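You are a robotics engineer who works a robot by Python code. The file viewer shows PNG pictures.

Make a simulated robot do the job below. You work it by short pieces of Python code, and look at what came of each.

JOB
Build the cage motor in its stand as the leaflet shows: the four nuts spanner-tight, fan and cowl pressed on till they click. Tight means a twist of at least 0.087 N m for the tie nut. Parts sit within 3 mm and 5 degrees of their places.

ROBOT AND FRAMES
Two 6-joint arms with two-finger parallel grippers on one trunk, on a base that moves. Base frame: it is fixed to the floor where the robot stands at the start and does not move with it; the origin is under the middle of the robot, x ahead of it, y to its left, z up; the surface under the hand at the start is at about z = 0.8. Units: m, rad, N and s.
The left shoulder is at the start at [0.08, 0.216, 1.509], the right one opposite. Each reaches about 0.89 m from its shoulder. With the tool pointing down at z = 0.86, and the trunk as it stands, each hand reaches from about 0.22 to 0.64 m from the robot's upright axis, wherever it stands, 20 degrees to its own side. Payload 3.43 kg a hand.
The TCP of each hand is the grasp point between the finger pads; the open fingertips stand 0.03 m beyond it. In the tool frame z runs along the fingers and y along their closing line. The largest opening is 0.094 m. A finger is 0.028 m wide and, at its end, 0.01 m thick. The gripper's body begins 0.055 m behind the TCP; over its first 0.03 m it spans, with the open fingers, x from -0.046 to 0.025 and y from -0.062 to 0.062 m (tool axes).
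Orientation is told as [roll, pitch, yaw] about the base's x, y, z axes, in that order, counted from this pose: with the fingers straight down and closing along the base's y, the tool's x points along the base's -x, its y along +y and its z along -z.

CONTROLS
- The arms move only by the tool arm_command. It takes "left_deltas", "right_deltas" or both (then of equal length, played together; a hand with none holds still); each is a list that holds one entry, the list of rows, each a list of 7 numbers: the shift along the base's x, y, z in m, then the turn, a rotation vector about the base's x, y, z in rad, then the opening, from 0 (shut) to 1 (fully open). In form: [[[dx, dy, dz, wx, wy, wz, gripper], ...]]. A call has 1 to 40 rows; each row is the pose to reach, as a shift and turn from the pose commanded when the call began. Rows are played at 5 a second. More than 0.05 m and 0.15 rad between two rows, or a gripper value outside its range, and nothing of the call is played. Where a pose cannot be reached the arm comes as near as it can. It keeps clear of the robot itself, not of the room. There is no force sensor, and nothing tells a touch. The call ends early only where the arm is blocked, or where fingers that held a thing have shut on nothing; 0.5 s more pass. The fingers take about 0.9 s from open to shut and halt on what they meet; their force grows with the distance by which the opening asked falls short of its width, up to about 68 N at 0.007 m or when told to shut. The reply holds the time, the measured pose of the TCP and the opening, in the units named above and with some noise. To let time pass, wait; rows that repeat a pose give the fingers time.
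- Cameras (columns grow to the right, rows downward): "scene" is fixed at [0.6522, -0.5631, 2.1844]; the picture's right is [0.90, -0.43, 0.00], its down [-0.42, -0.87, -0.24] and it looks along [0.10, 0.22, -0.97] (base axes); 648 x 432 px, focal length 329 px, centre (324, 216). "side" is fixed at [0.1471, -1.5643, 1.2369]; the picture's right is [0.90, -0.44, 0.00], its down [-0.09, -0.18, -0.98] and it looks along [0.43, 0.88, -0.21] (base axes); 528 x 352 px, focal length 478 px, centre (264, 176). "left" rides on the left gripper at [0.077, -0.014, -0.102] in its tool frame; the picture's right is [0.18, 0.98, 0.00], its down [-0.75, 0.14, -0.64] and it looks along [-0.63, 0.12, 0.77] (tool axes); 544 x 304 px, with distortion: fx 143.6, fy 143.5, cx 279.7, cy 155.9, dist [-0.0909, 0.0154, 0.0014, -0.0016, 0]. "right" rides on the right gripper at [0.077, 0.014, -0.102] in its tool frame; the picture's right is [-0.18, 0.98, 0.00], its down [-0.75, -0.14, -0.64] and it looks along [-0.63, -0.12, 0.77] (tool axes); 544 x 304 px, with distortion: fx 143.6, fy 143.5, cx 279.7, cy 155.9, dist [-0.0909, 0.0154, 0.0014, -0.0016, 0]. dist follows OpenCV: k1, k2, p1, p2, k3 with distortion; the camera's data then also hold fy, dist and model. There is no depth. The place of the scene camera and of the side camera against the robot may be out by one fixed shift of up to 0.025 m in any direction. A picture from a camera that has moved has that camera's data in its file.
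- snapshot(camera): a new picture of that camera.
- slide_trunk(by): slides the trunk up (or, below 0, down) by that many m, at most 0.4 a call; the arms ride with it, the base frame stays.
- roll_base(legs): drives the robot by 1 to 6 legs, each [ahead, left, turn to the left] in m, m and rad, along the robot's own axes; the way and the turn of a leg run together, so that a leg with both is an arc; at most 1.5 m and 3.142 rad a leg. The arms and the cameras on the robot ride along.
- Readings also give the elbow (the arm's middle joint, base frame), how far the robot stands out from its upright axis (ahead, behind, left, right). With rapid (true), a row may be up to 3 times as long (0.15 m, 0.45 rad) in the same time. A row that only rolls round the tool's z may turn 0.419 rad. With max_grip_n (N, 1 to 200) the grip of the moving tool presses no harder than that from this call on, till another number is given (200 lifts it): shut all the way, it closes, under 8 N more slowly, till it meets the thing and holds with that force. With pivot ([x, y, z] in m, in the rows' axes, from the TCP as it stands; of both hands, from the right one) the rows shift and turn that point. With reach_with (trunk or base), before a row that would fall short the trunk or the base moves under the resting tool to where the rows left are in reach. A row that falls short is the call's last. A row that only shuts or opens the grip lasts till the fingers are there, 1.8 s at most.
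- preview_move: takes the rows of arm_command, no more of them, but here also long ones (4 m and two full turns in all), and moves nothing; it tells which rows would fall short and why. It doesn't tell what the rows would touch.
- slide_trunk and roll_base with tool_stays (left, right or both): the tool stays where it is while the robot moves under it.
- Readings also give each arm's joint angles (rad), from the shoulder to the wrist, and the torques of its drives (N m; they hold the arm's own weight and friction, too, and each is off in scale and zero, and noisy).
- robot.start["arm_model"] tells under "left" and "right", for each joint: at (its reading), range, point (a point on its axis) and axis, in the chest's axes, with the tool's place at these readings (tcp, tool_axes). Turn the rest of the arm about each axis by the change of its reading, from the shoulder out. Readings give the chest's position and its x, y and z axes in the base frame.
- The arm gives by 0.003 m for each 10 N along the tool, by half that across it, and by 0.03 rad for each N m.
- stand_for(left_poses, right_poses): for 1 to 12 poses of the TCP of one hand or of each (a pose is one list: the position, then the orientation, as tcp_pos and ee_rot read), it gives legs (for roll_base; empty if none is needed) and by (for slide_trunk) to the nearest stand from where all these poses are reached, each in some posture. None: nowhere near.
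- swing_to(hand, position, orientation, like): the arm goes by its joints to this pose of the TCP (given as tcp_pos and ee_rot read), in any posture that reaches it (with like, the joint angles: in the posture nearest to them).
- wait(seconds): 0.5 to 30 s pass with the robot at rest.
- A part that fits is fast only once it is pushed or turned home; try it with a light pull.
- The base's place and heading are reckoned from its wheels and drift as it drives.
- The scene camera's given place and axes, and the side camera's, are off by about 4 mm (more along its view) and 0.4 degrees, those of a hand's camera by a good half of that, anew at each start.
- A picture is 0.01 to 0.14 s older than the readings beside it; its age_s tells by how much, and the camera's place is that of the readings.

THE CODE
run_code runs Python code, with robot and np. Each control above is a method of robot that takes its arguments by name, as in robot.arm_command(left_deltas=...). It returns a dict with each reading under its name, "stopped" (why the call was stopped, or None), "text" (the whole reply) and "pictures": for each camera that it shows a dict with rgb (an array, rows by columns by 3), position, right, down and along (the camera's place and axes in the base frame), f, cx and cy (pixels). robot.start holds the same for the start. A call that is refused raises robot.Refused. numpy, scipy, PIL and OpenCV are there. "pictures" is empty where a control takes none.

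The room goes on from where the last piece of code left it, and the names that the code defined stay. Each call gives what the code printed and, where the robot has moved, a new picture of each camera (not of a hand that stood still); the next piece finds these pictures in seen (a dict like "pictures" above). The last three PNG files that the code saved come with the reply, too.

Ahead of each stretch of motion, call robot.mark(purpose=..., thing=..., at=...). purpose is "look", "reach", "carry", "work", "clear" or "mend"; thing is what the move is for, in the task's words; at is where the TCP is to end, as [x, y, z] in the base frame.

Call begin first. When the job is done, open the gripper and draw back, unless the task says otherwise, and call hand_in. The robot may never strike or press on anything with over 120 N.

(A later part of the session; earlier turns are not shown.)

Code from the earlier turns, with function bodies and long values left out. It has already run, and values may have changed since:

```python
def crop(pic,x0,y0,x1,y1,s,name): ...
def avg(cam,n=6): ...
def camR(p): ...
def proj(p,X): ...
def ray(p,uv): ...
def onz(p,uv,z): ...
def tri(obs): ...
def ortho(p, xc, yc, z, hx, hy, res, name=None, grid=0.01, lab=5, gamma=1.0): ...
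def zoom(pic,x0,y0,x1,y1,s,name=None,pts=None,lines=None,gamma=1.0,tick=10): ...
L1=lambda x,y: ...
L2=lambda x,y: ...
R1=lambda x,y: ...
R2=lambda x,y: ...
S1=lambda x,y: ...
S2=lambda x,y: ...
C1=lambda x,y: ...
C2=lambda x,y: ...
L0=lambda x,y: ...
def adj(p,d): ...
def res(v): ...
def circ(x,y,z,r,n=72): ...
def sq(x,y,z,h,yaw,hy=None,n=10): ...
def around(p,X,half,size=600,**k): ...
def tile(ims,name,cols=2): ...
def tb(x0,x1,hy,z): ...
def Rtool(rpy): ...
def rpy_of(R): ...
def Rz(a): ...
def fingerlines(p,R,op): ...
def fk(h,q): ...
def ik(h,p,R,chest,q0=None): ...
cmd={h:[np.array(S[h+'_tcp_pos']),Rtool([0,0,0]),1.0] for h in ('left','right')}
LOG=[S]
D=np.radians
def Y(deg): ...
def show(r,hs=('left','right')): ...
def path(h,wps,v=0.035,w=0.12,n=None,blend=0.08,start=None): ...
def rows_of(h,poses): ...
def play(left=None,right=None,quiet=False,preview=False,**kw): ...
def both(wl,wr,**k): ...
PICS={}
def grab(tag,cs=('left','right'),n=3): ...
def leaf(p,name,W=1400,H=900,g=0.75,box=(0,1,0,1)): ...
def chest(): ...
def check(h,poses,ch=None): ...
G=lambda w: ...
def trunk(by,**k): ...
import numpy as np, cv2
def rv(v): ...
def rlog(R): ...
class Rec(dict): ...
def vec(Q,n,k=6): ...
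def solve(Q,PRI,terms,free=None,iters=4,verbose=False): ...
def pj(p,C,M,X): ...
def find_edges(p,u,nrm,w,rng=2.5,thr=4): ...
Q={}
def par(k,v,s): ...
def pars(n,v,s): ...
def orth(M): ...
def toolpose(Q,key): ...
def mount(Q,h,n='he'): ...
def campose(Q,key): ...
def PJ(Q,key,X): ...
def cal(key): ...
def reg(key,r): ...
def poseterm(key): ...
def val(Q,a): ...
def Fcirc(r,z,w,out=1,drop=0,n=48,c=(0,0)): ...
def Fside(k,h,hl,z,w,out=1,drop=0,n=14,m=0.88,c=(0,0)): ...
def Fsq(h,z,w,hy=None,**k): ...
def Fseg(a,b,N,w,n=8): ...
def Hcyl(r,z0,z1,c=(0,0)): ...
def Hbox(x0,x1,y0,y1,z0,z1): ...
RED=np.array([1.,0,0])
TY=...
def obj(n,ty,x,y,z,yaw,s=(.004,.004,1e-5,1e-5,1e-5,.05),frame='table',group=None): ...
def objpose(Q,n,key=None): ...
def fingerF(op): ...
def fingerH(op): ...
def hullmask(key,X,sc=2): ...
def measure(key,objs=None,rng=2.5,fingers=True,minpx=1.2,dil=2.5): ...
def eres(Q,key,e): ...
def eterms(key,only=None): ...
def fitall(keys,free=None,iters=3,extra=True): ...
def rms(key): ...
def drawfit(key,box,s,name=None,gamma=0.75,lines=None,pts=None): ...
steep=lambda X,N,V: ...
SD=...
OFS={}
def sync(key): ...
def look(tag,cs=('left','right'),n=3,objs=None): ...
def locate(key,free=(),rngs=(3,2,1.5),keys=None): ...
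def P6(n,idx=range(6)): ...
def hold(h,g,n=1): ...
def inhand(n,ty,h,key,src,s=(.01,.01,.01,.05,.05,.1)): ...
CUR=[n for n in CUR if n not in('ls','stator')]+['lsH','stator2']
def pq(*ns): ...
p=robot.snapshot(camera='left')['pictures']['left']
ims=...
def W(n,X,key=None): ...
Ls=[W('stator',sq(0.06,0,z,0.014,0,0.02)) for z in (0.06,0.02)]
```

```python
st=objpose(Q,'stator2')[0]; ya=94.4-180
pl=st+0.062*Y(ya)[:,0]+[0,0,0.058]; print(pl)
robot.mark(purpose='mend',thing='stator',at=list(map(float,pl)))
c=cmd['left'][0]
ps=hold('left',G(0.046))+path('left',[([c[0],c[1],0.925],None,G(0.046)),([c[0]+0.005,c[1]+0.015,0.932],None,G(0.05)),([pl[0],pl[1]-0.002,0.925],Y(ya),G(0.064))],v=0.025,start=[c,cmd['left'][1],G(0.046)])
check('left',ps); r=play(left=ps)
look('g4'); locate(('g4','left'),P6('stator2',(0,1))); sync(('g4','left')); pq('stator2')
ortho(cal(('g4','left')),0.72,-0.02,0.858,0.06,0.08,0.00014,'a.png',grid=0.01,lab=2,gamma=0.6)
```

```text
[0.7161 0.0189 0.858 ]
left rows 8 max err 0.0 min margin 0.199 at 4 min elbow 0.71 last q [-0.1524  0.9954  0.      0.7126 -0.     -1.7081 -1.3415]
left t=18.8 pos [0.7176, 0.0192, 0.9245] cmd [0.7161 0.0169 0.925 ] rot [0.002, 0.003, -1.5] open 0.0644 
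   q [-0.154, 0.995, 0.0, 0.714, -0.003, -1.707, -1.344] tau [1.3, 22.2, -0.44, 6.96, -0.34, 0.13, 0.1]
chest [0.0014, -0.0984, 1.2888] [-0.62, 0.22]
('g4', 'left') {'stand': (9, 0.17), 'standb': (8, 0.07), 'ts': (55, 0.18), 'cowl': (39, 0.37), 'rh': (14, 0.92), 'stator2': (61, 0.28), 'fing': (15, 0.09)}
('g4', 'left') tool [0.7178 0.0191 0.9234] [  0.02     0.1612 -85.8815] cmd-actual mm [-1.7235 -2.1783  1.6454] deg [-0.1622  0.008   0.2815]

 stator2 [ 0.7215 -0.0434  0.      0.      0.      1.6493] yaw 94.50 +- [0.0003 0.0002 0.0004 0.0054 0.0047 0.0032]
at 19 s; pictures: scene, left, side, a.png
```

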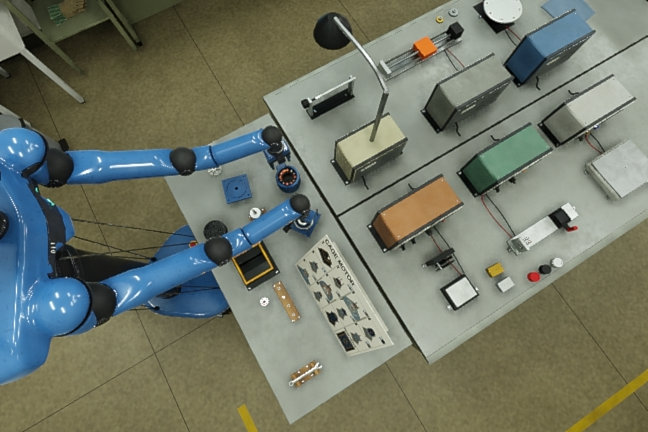

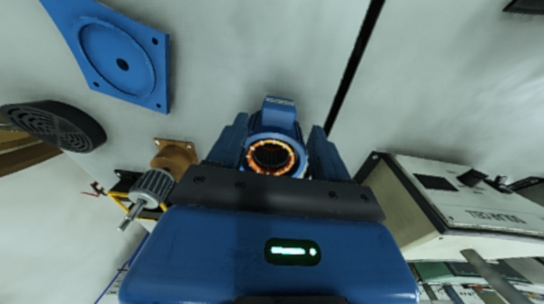

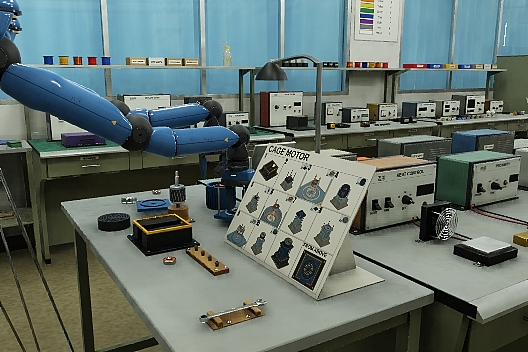

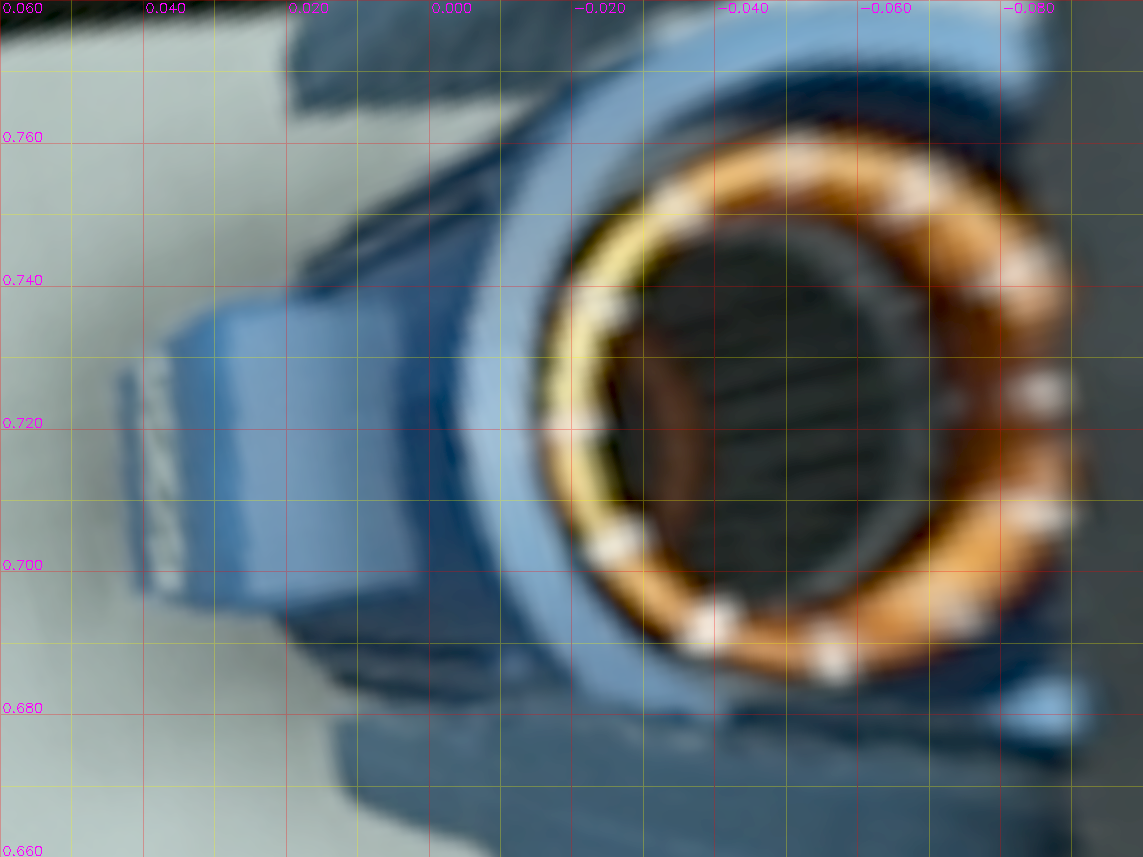

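```python
Q['stator25']=D(94.8); st=objpose(Q,'stator2')[0]; ya=94.8-180
pl=st+0.0618*Y(ya)[:,0]+[0,0,0.057]; print(pl)
r=trunk(-0.035,tool_stays='right')
ps=path('left',[(pl+OFS['left'],Y(ya+0.25),G(0.058))],v=0.012)
check('left',ps); r=play(left=ps)
look('g5'); locate(('g5','left')); sync(('g5','left'))
r=play(left=hold('left',0.0))
look('g6'); locate(('g6','left')); sync(('g6','left'))
tile([zoom(cal((t,'left')),180,60,400,190,5,gamma=.6) for t in('g5','g6')],'a.png',1)
```

```text
[0.7163 0.0182 0.857 ]
left t=20.1 pos [0.7175, 0.0189, 0.8893] cmd [0.7161 0.0169 0.89  ] rot [0.002, 0.003, -1.5] open 0.0644 
   q [-0.154, 0.997, 0.0, 0.712, -0.003, -1.707, -1.346] tau [1.42, 22.25, -0.38, 5.64, -0.3, 0.22, 0.05]
right t=20.1 pos [0.7064, -0.2329, 0.8632] cmd [ 0.7032 -0.2356  0.8613] rot [0.0, 0.0, 0.66] open 0.0436 
   q [-0.129, 0.92, 0.0, 0.785, 0.0, -1.705, -0.531] tau [-0.15, 26.23, 0.41, 11.15, 0.12, -0.07, 0.03]
chest [0.0005, -0.0978, 1.2531] [-0.585, 0.255]
left rows 5 max err 0.0 min margin 0.305 at 0 min elbow 0.63 last q [-0.1542  0.9914  0.      0.6257 -0.     -1.6173 -1.3284]
left t=21.9 pos [0.7157, 0.0181, 0.8574] cmd [0.7146 0.016  0.8587] rot [0.003, -0.001, -1.481] open 0.0586 
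   q [-0.155, 0.984, 0.0, 0.637, -0.002, -1.616, -1.325] tau [0.79, 23.11, -0.48, 5.79, -0.27, 0.21, 0.05]
chest [0.0005, -0.0978, 1.2531] [-0.585, 0.255]
('g5', 'left') {'stand': (7, 0.15), 'standb': (8, 0.24), 'ts': (42, 0.27), 'cowl': (21, 0.96), 'rh': (11, 1.35), 'stator2': (8, 0.3), 'fing': (17, 0.43)}
('g5', 'left') tool [0.7152 0.0179 0.8565] [  0.1772  -0.0882 -84.8534] cmd-actual mm [-0.6176 -1.8791  2.2242] deg [ 0.0721  0.1843 -0.0967]
left t=23.1 pos [0.7162, 0.0183, 0.8574] cmd [0.7146 0.016  0.8587] rot [0.002, -0.001, -1.481] open 0.0485 
   q [-0.155, 0.988, 0.0, 0.632, -0.002, -1.616, -1.326] tau [0.09, 22.1, -0.47, 5.59, 0.1, -0.16, 0.07]
chest [0.0009, -0.0976, 1.253] [-0.585, 0.255]
('g6', 'left') {'stand': (7, 0.17), 'standb': (8, 0.22), 'ts': (42, 0.22), 'cowl': (21, 1.04), 'rh': (11, 1.32), 'stator2': (6, 0.21), 'fing': (15, 0.3)}
('g6', 'left') tool [0.7158 0.0182 0.8568] [  0.1299  -0.0544 -84.88  ] cmd-actual mm [-1.229  -2.1628  1.93  ] deg [ 0.0427  0.1342 -0.0701]
at 23 s; pictures: scene, left, side, a.png
```

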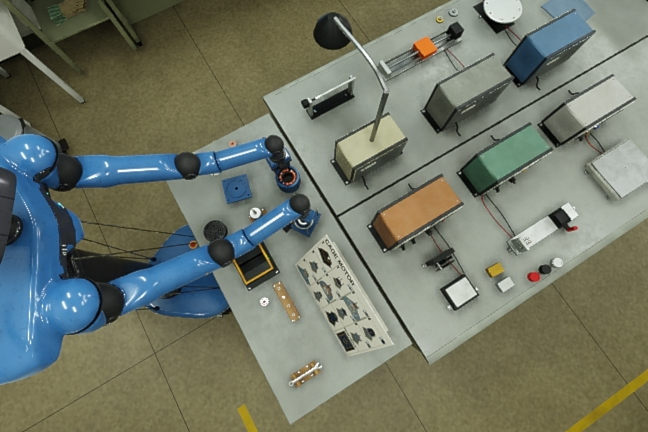

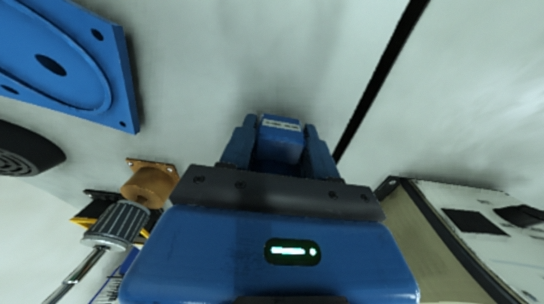

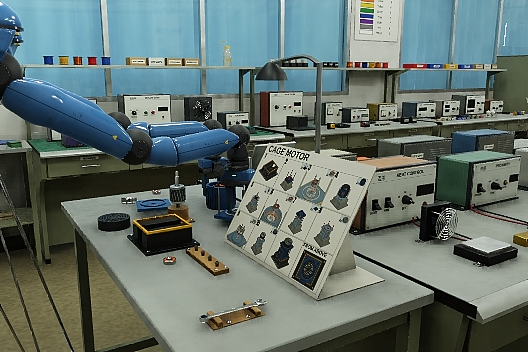

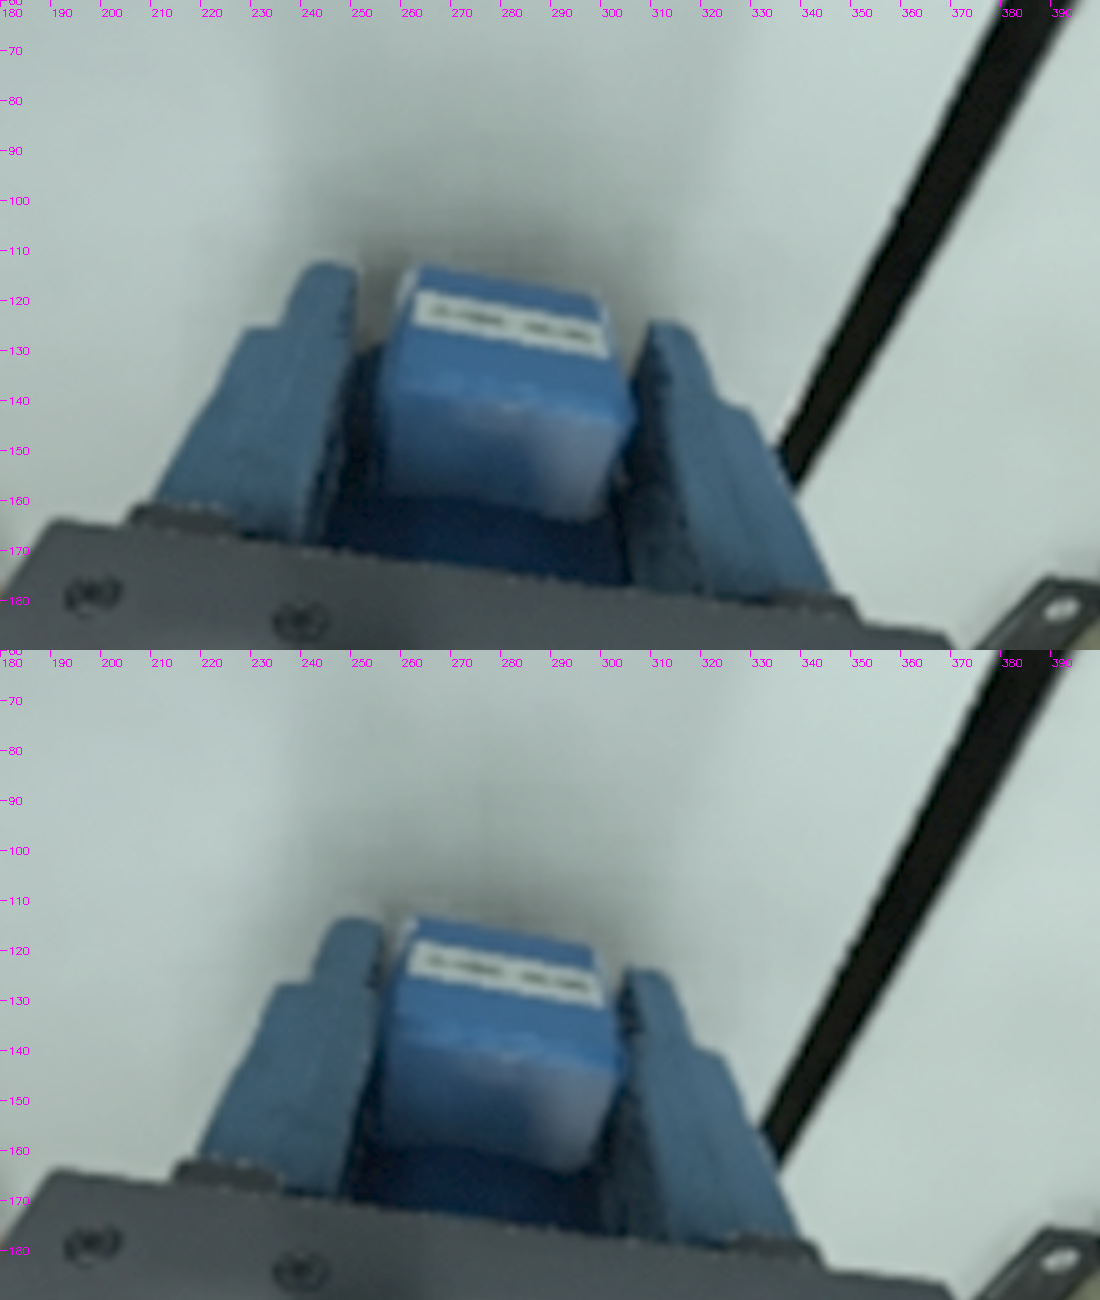

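```python
t,R=toolpose(Q,('g6','left'))
p=cal(('g6','left')); p['rgb']=avg('left',6)['rgb']
zoom(p,225,100,345,185,11,'a.png',gamma=.5,lines=fingerlines(t,R,0.0485))
ims=[ortho(cal((t_,'left')),0.72,-0.043,0.872,0.062,0.062,0.00018,grid=0.01,lab=2,gamma=0.5) for t_ in ('r2','r3','g1','g3')]
tile(ims,'b.png')
zoom(PICS['r3','right'],335,115,420,195,13,'c.png',gamma=0.5)
```

```text
at 23 s; pictures: a.png, b.png, c.png
```

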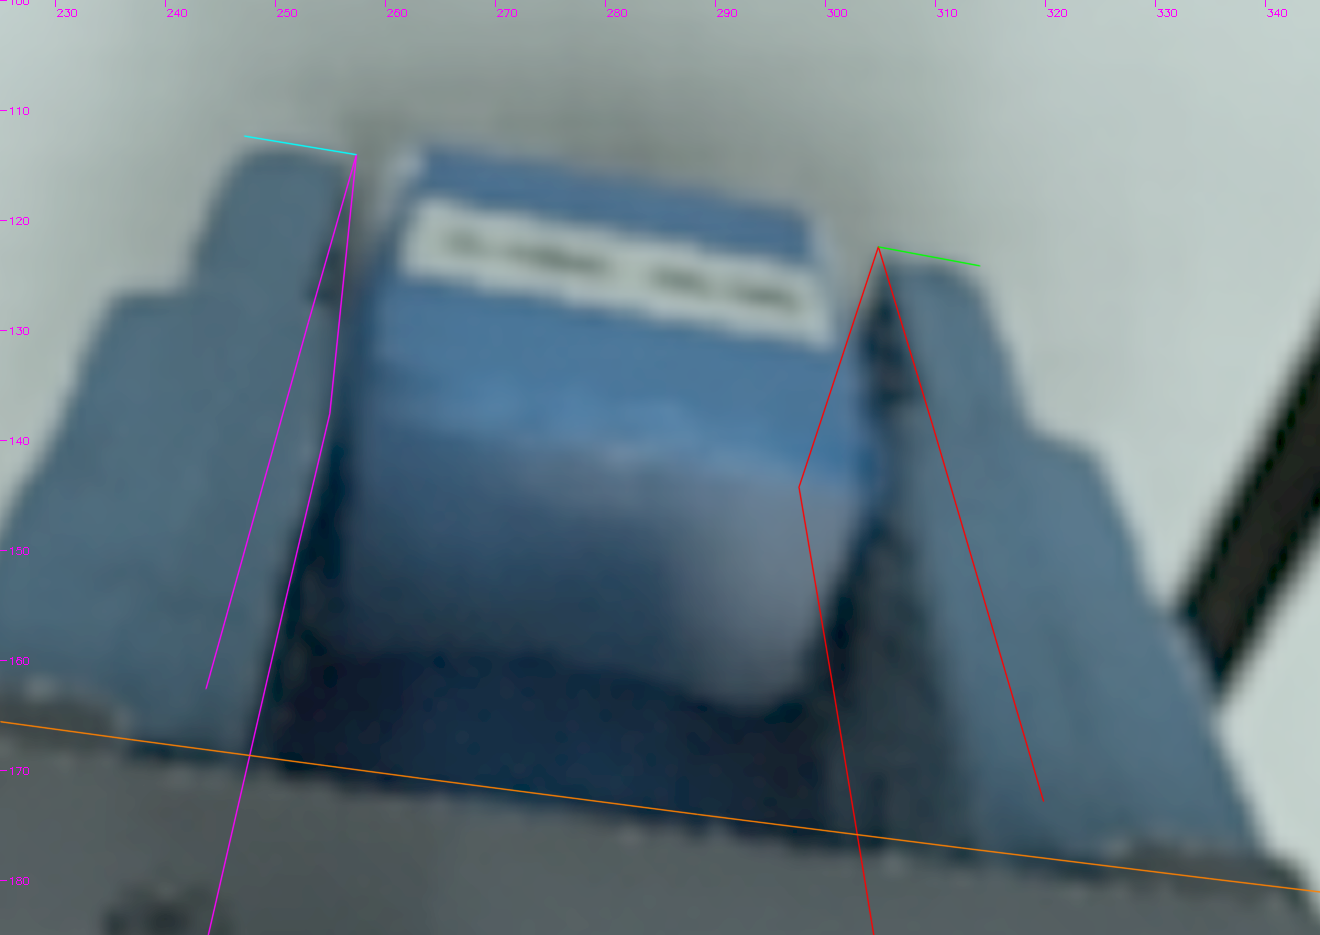

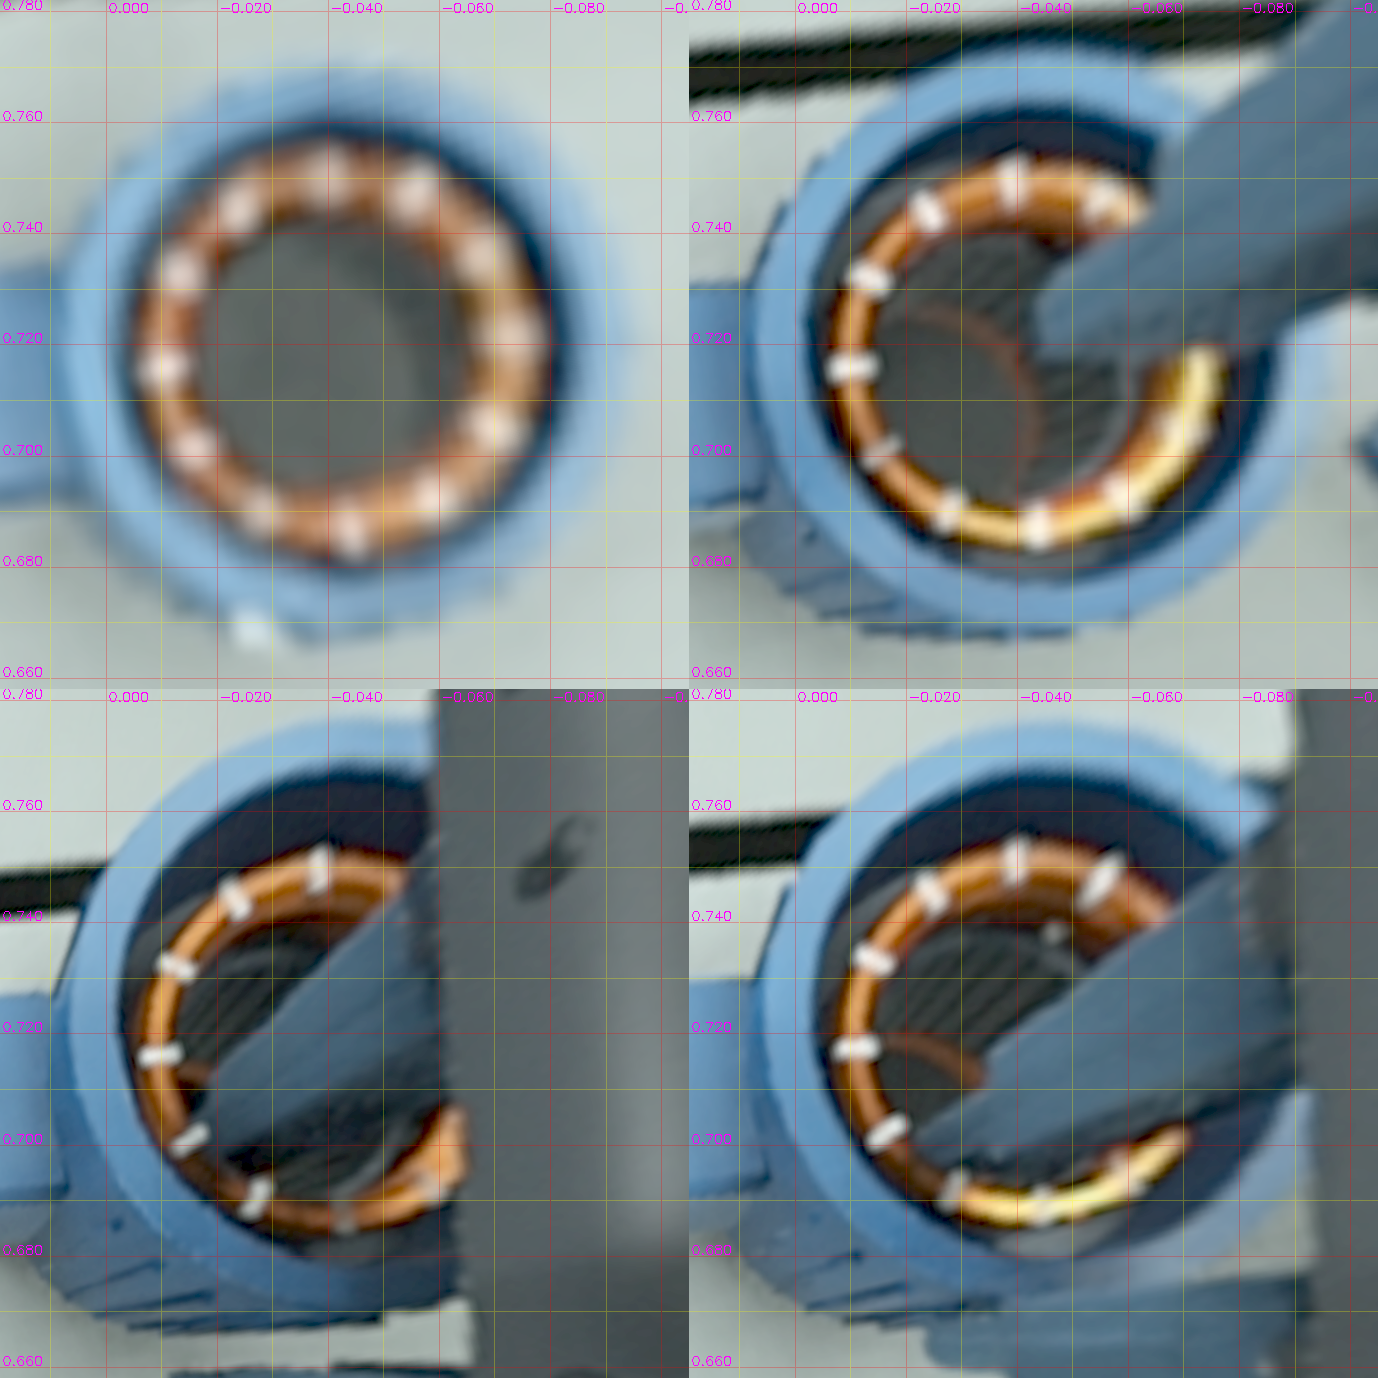

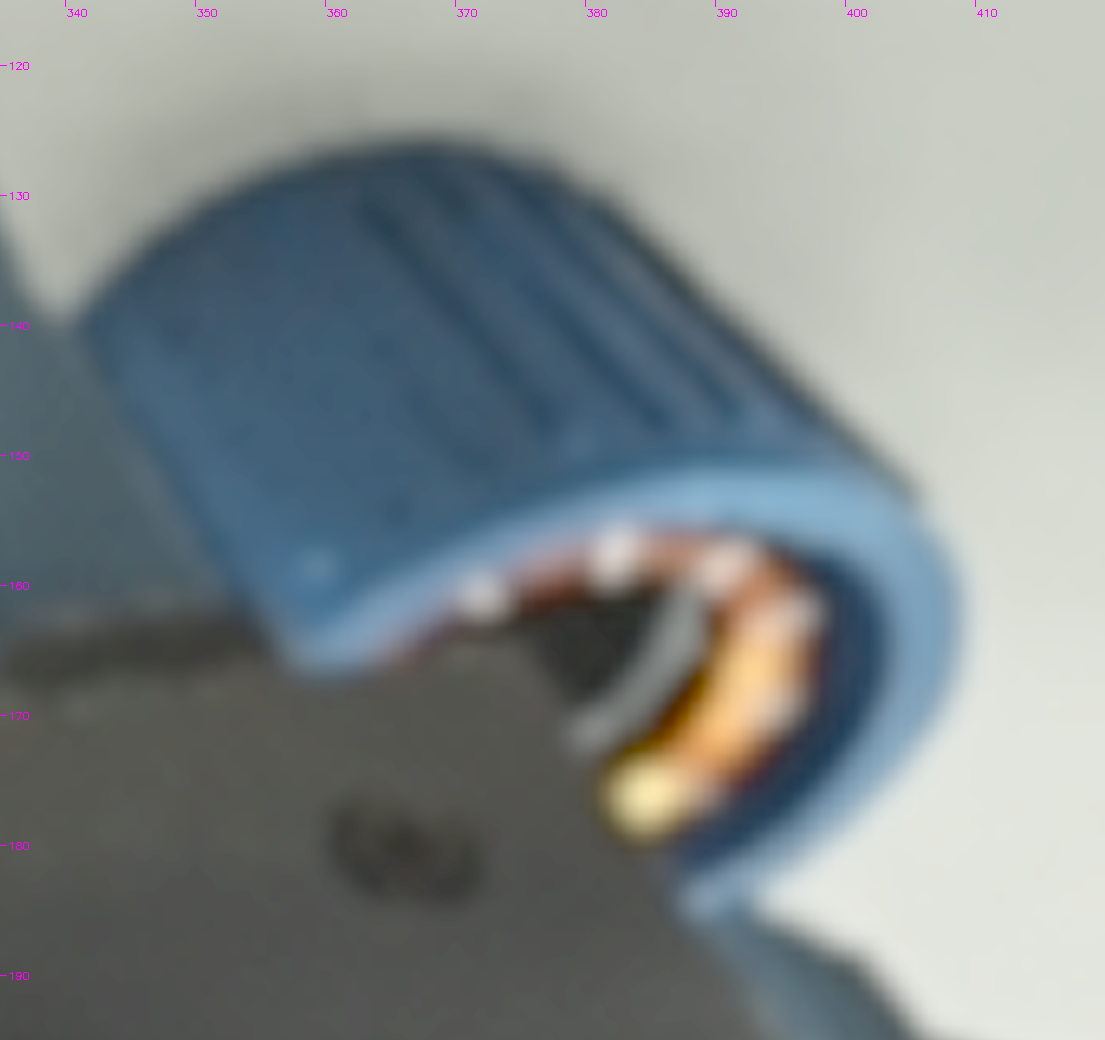

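```python
def wait(s=0.5,hs=('left','right')):
    r=robot.wait(seconds=s); r['cmd']={h:[cmd[h][0].copy(),cmd[h][1].copy(),cmd[h][2]] for h in cmd}; LOG.append(r); show(r,hs); return r
r=wait(0.5)
p=cal(('g1','left'))
for uv in [(298.5,111),(285,120),(274.5,129.5),(260,160)]:
    for z in (0.870,0.866):
        X=onz(p,uv,z)-[0.7189,-0.0422,0]; print(uv,z,np.hypot(*X[:2]).round(4),(np.degrees(np.arctan2(X[1],X[0]))-94.5).round(1))
```

```text
left t=23.6 pos [0.7162, 0.0183, 0.8574] cmd [0.7146 0.016  0.8587] rot [0.002, -0.001, -1.481] open 0.0485 
   q [-0.155, 0.988, 0.0, 0.632, -0.002, -1.616, -1.326] tau [0.27, 21.73, -0.43, 5.55, 0.12, -0.2, 0.11]
right t=23.6 pos [0.7066, -0.2329, 0.8637] cmd [ 0.7032 -0.2356  0.8613] rot [0.0, 0.0, 0.66] open 0.0436 
   q [-0.129, 0.92, 0.0, 0.785, 0.0, -1.703, -0.531] tau [-0.22, 26.15, 0.4, 11.82, 0.11, -0.12, 0.02]
chest [0.0009, -0.0975, 1.253] [-0.585, 0.255]
(298.5, 111) 0.87 0.0517 35.8
(298.5, 111) 0.866 0.0499 36.0
(285, 120) 0.87 0.0508 48.0
(285, 120) 0.866 0.0492 49.2
(274.5, 129.5) 0.87 0.0505 59.8
(274.5, 129.5) 0.866 0.0492 62.0
(260, 160) 0.87 0.0517 -263.8
(260, 160) 0.866 0.0523 -259.8
at 24 s; pictures: scene, side
```

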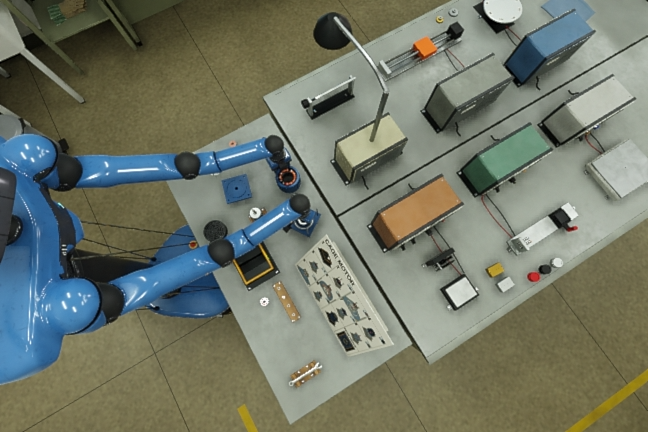

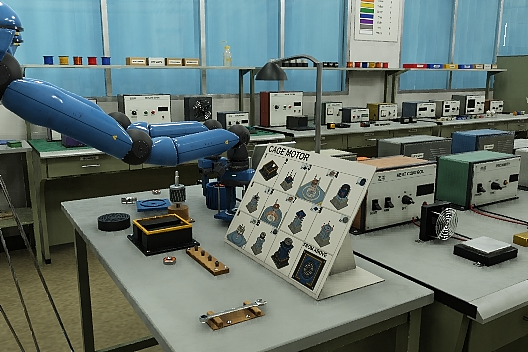

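```python
c=cmd['left'][0]+0.003*Y(ya)[:,0]+[0.0,0,0]; R=cmd['left'][1]
r=play(left=hold('left',G(0.054))+[(c,R,G(0.054)),(c,R,0.0)])
look('g7'); locate(('g7','left')); sync(('g7','left'))
tile([zoom(cal((t,'left')),180,60,400,190,5,gamma=.6) for t in('g6','g7')],'a.png',1)
```

```text
left t=25.7 pos [0.7162, 0.0207, 0.8579] cmd [0.7143 0.019  0.8587] rot [0.001, 0.001, -1.485] open 0.0484 
   q [-0.15, 0.993, 0.0, 0.618, 0.0, -1.611, -1.333] tau [1.15, 23.72, -0.67, 7.71, -0.33, 0.6, 0.27]
chest [0.0002, -0.0977, 1.2531] [-0.585, 0.255]
('g7', 'left') {'stand': (7, 0.24), 'standb': (8, 0.21), 'ts': (44, 0.23), 'cowl': (22, 0.94), 'rh': (11, 1.31), 'stator2': (9, 1.17), 'fing': (15, 0.27)}
('g7', 'left') tool [0.7162 0.0204 0.8568] [ -0.1     -0.0136 -85.0918] cmd-actual mm [-1.8402 -1.3968  1.9129] deg [ 0.0222 -0.0984  0.1418]
at 26 s; pictures: scene, side, a.png
```

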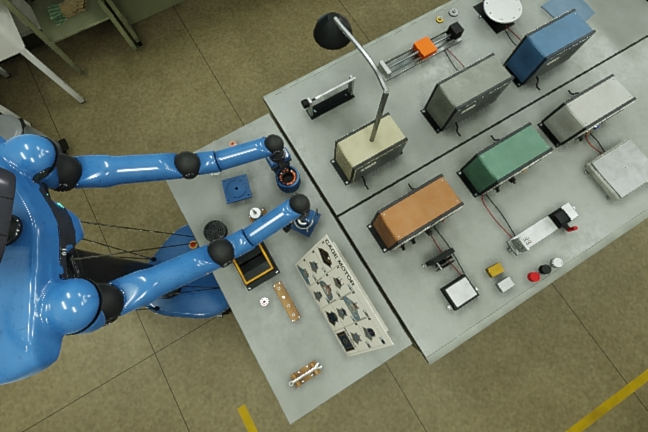

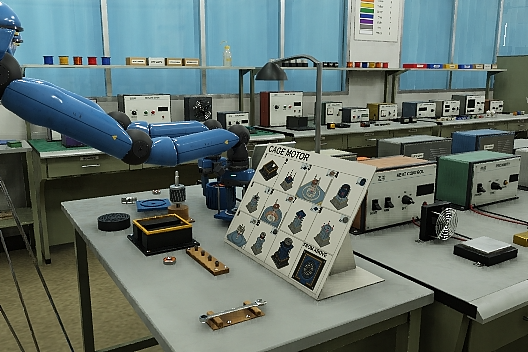

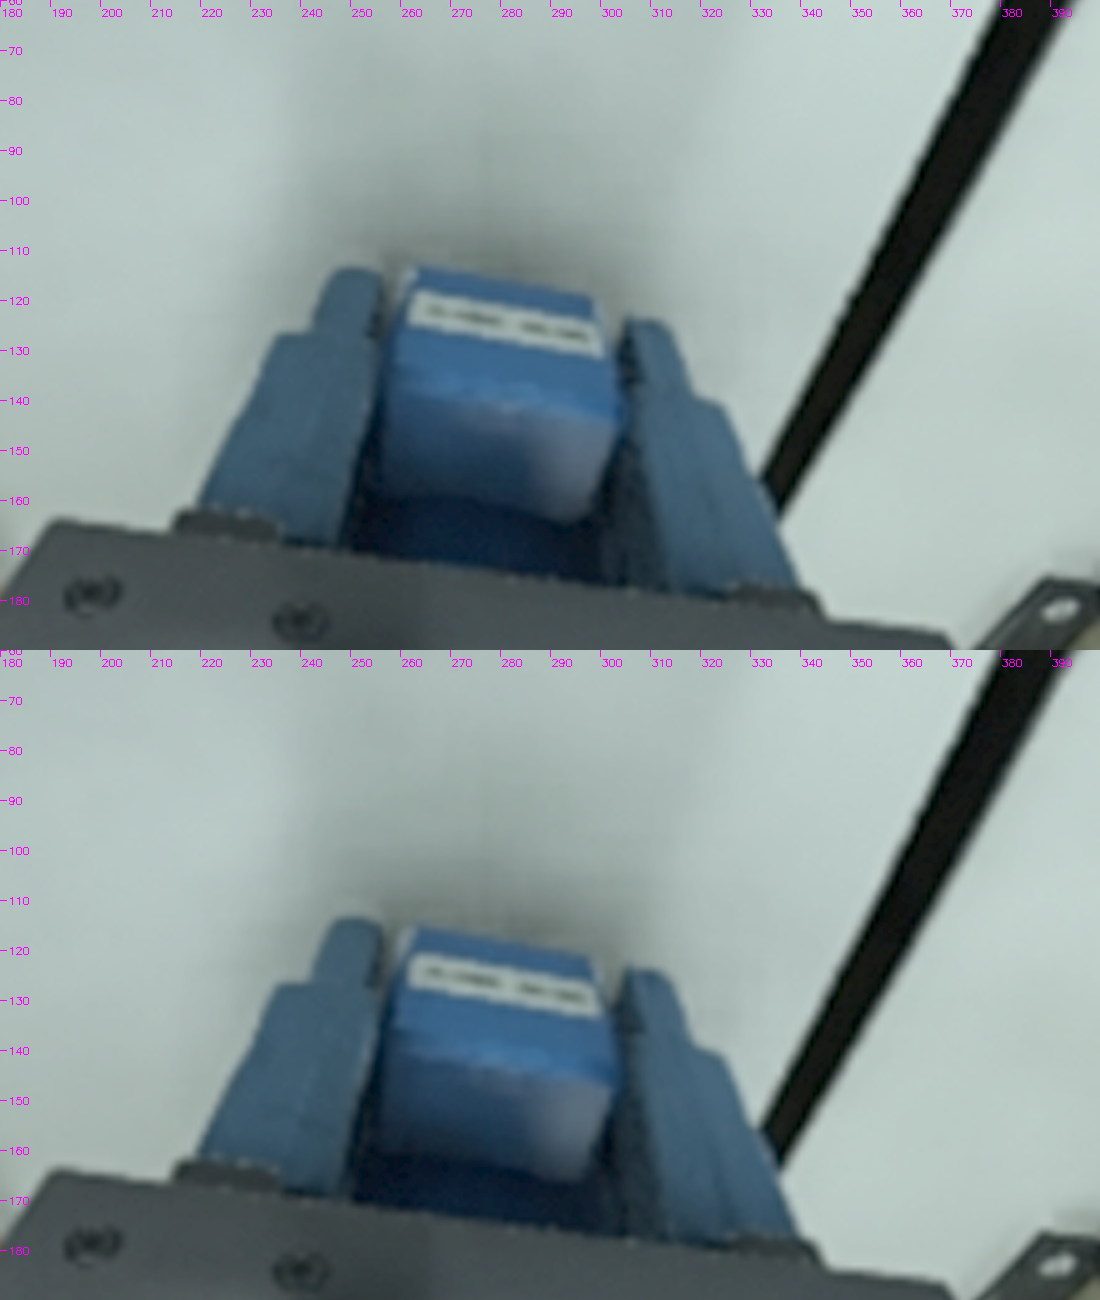

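```python
robot.mark(purpose='carry',thing='lower end shield (stator picked up early)',at=[0.444,-0.312,0.893])
r=play(left=path('left',[(cmd['left'][0]+[0,0,0.015],None,None)],v=0.005))
look('g8'); PICS['g8','left']['skip']=['stator2']; locate(('g8','left')); sync(('g8','left'))
tile([zoom(cal((t,'left')),180,60,400,190,5,gamma=.6) for t in('g7','g8')],'a.png',1)
tile([zoom(PICS[t,'right'],330,120,480,230,6,gamma=.6) for t in('g7','g8')]+[zoom(avg('side',4),190,160,260,225,10,gamma=.6)],'b.png',2)
```

```text
left t=27.2 pos [0.7167, 0.0231, 0.8655] cmd [0.7143 0.019  0.8737] rot [-0.005, 0.023, -1.483] open 0.0485 
   q [-0.155, 0.988, 0.0, 0.66, -0.021, -1.653, -1.328] tau [1.8, 33.5, -0.03, 11.66, 0.04, 0.25, 0.07]
chest [0.0042, -0.0987, 1.2545] [-0.585, 0.255]
('g8', 'left') {'stand': (7, 0.24), 'standb': (9, 0.26), 'ts': (46, 0.29), 'cowl': (24, 0.79), 'rh': (11, 1.41), 'fing': (16, 0.29)}
('g8', 'left') tool [0.7171 0.0224 0.8647] [ -0.2122   1.2133 -84.9163] cmd-actual mm [-2.7262 -3.3818  8.9731] deg [-1.1897 -0.3185 -0.036 ]
at 27 s; pictures: scene, left, side, a.png, b.png
```

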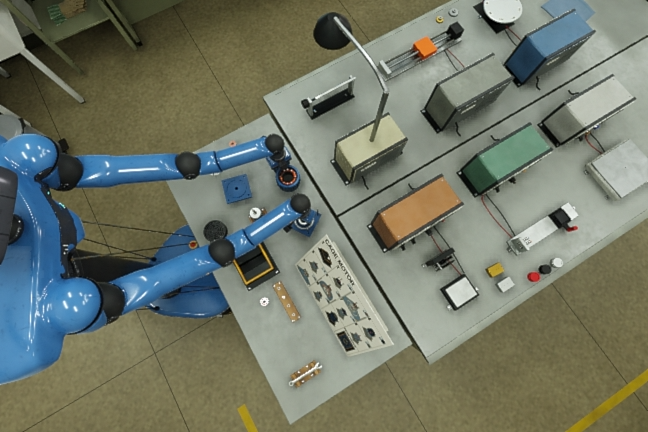

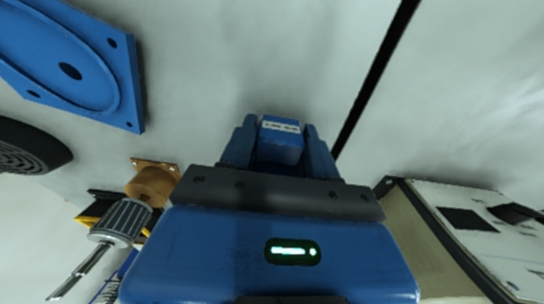

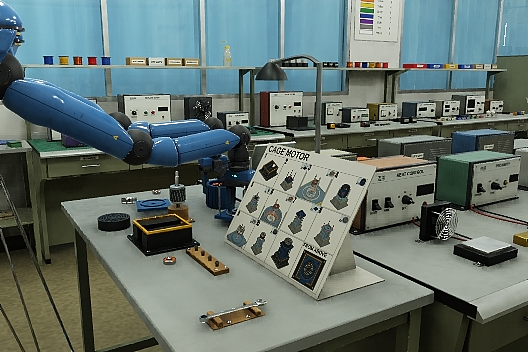

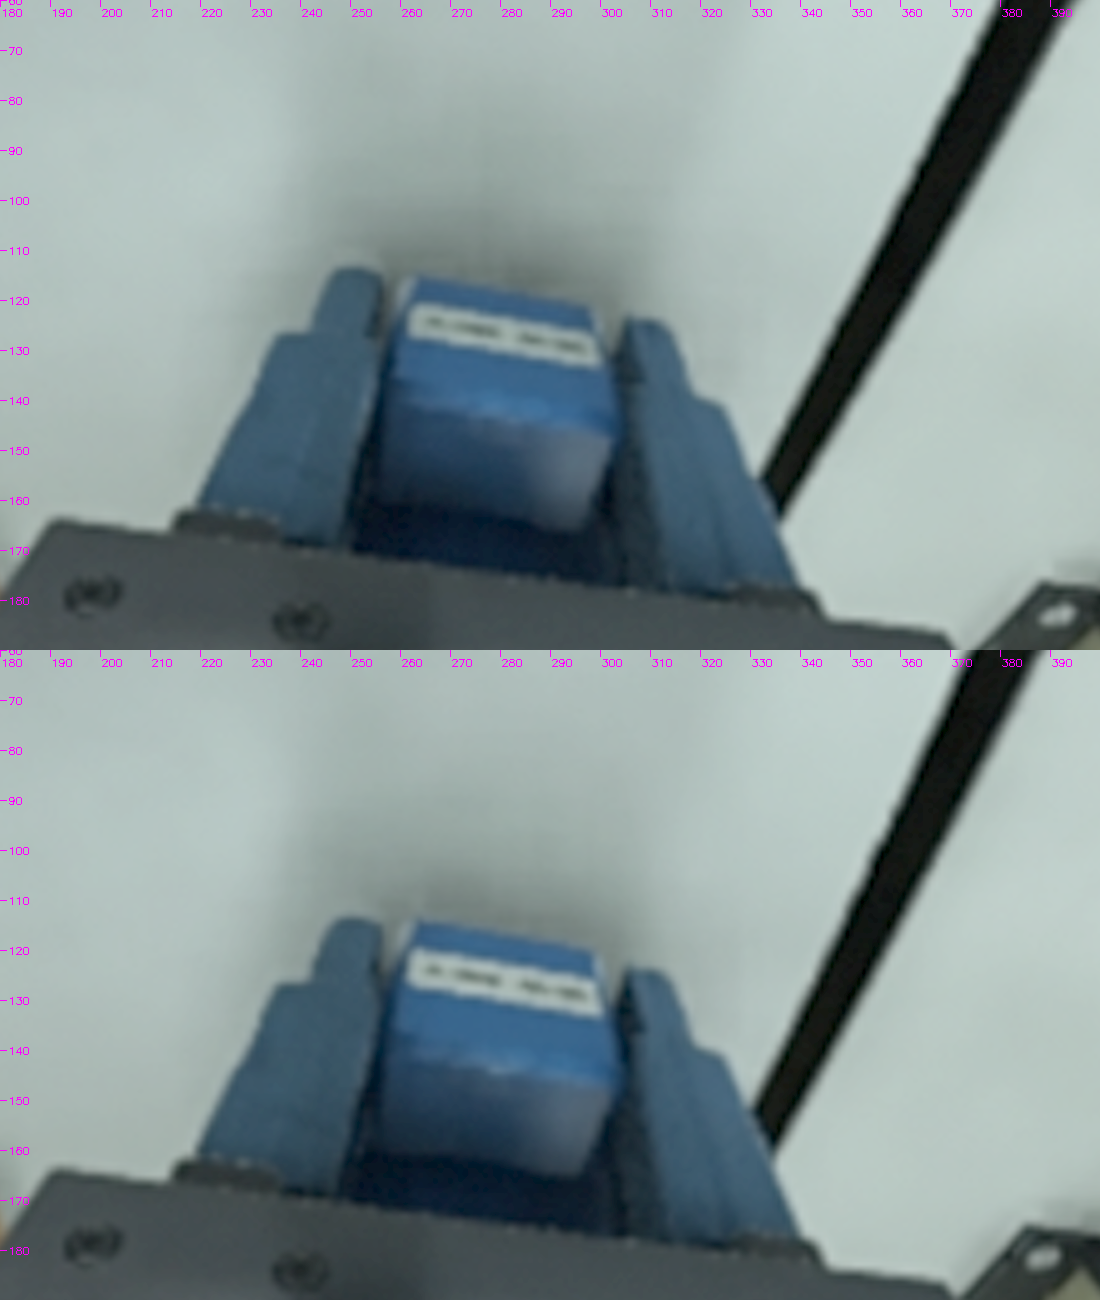

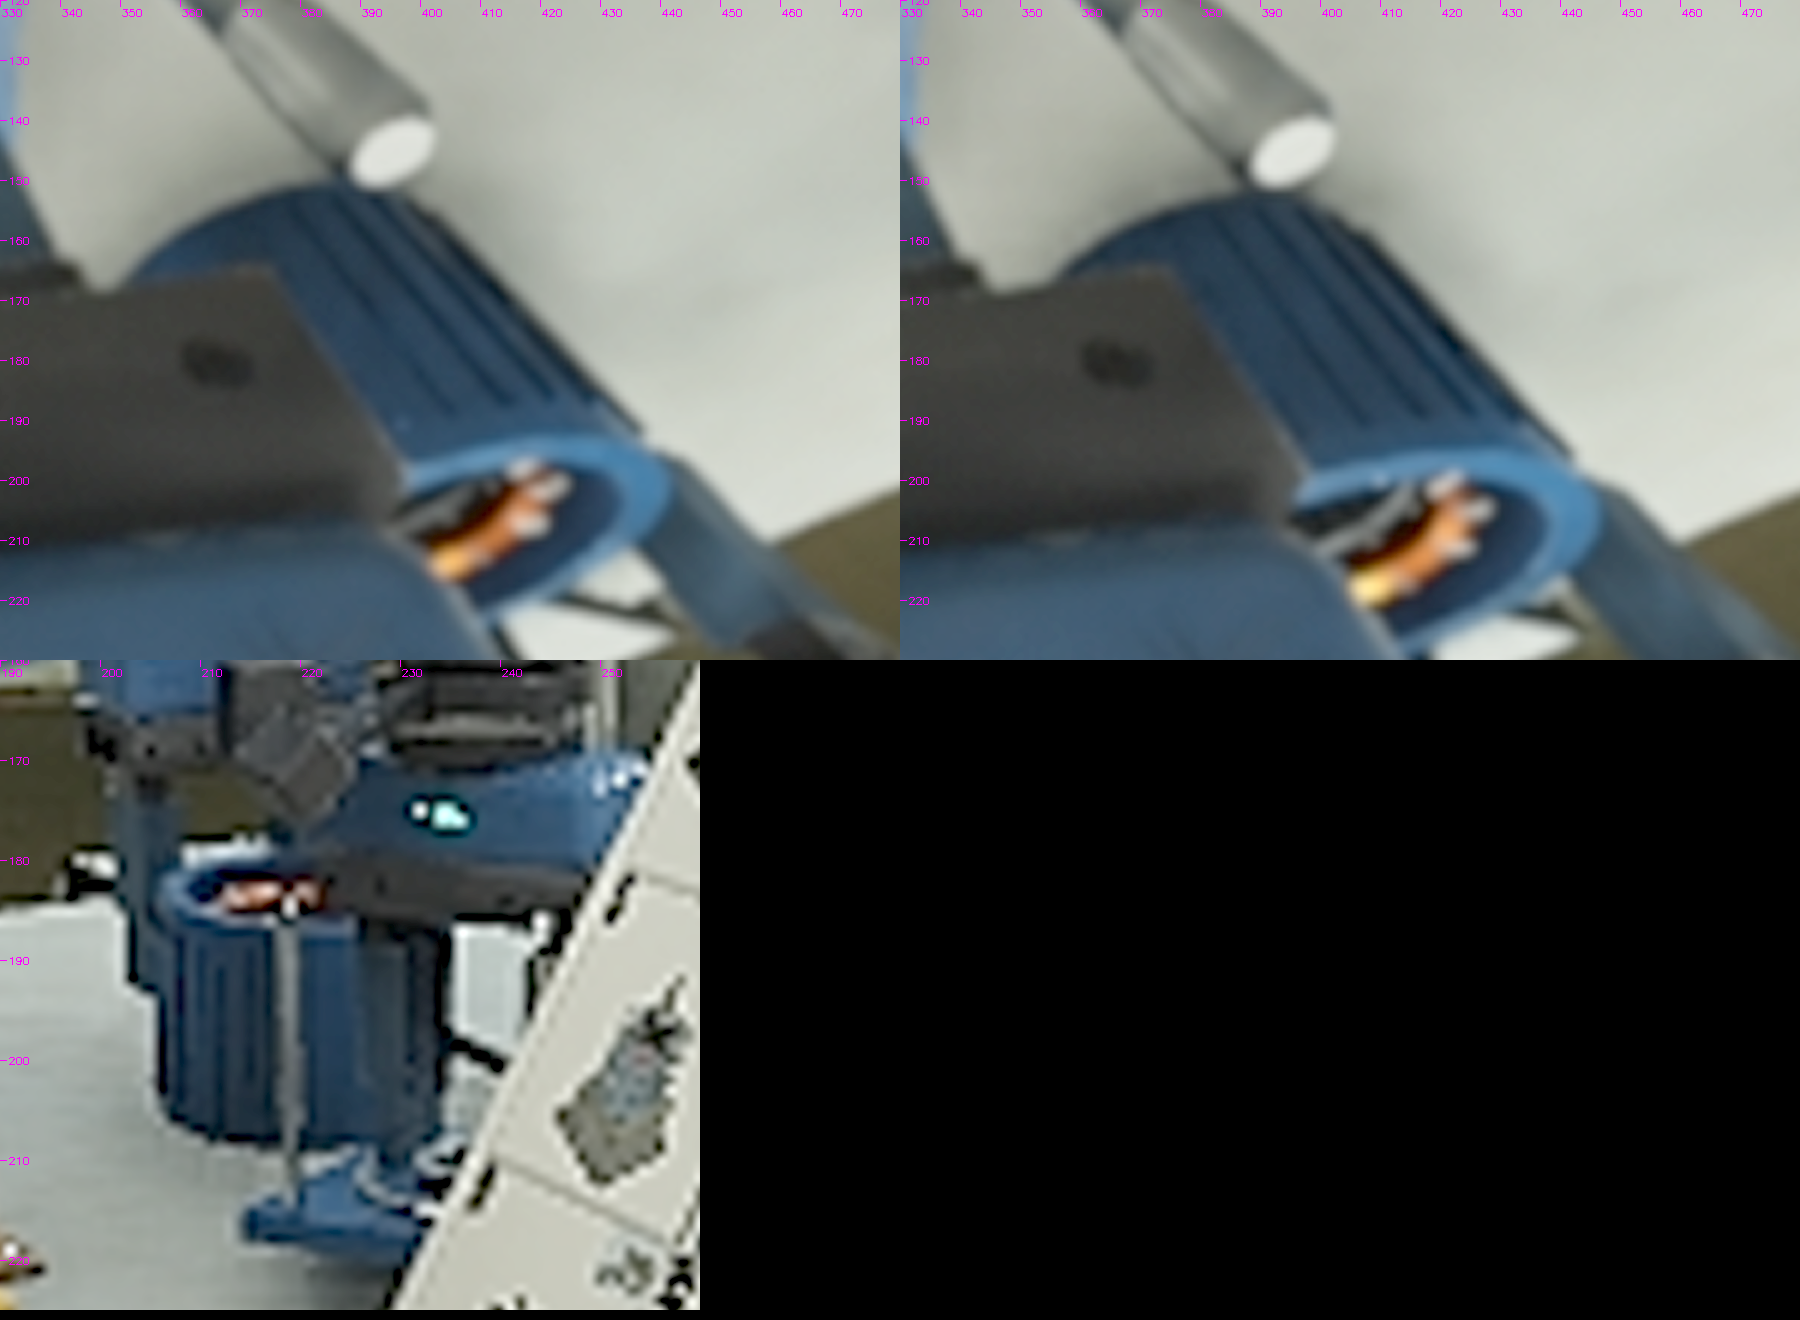

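```python
r=play(left=path('left',[(cmd['left'][0]+[0,0,0.015],None,None)],v=0.005))
look('g9'); PICS['g9','left']['skip']=['stator2']; locate(('g9','left')); sync(('g9','left'))
tile([zoom(cal((t,'left')),230,100,340,180,6,gamma=.6) for t in('g7','g8','g9')],'a.png',2)
for t in('g7','g8','g9'):
    obj('stg2','stator',Q['stator20'],Q['stator21'],{'g7':0,'g8':0.004,'g9':0.018}[t],93.6,s=(.002,.004,.01,.1,.005,1e-5))
    PICS[t,'right']['objs']=[n for n in CUR if n!='stator2']+['stg2']
    for F in TY['stator']['F'][:2]: F['cond']=lambda X,N,V:V[:,2]/np.linalg.norm(V,axis=1)>0.15
    locate((t,'right'),P6('stg2'),rngs=(4,3,2,1.5)); pq('stg2')
tile([drawfit((t,'right'),(330,120,480,250),5,gamma=.6) for t in('g7','g8','g9')],'b.png',2)
```

```text
left t=28.8 pos [0.7166, 0.0215, 0.8797] cmd [0.7143 0.019  0.8887] rot [-0.007, 0.021, -1.483] open 0.0483 
   q [-0.155, 0.988, 0.0, 0.707, -0.019, -1.702, -1.328] tau [1.44, 34.19, -0.49, 11.74, 0.08, 0.17, 0.05]
chest [0.0042, -0.0985, 1.2545] [-0.585, 0.255]
('g9', 'left') {'stand': (7, 0.06), 'standb': (8, 0.2), 'ts': (50, 0.24), 'cowl': (28, 0.58), 'rh': (11, 0.93), 'fing': (14, 0.23)}
('g9', 'left') tool [0.717  0.0213 0.8796] [ -0.3678   1.1211 -84.9497] cmd-actual mm [-2.7092 -2.2751  9.0697] deg [-1.0843 -0.465  -0.0039]
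('g7', 'right') {'rh': (11, 0.14), 'lsH': (140, 0.29), 'stg2': (15, 0.12)}

 stg2 [ 0.7218 -0.044   0.0029  0.0266 -0.      1.6336] yaw 93.60 +- [0.0007 0.0015 0.0025 0.0317 0.0049 0.    ] 
('g8', 'right') {'rh': (11, 0.2), 'lsH': (138, 0.28), 'stg2': (16, 0.15)}

 stg2 [ 0.7224 -0.039   0.0047  0.0692 -0.0012  1.6336] yaw 93.60 +- [0.0006 0.0018 0.0027 0.0323 0.0049 0.    ] 
('g9', 'right') {'rh': (11, 0.33), 'lsH': (139, 0.27), 'stg2': (13, 0.15)}

 stg2 [ 0.7211 -0.0437  0.0173  0.1051  0.0002  1.6336] yaw 93.60 +- [0.0007 0.0038 0.0028 0.046  0.005  0.    ]
at 29 s; pictures: scene, left, side, a.png, b.png
```

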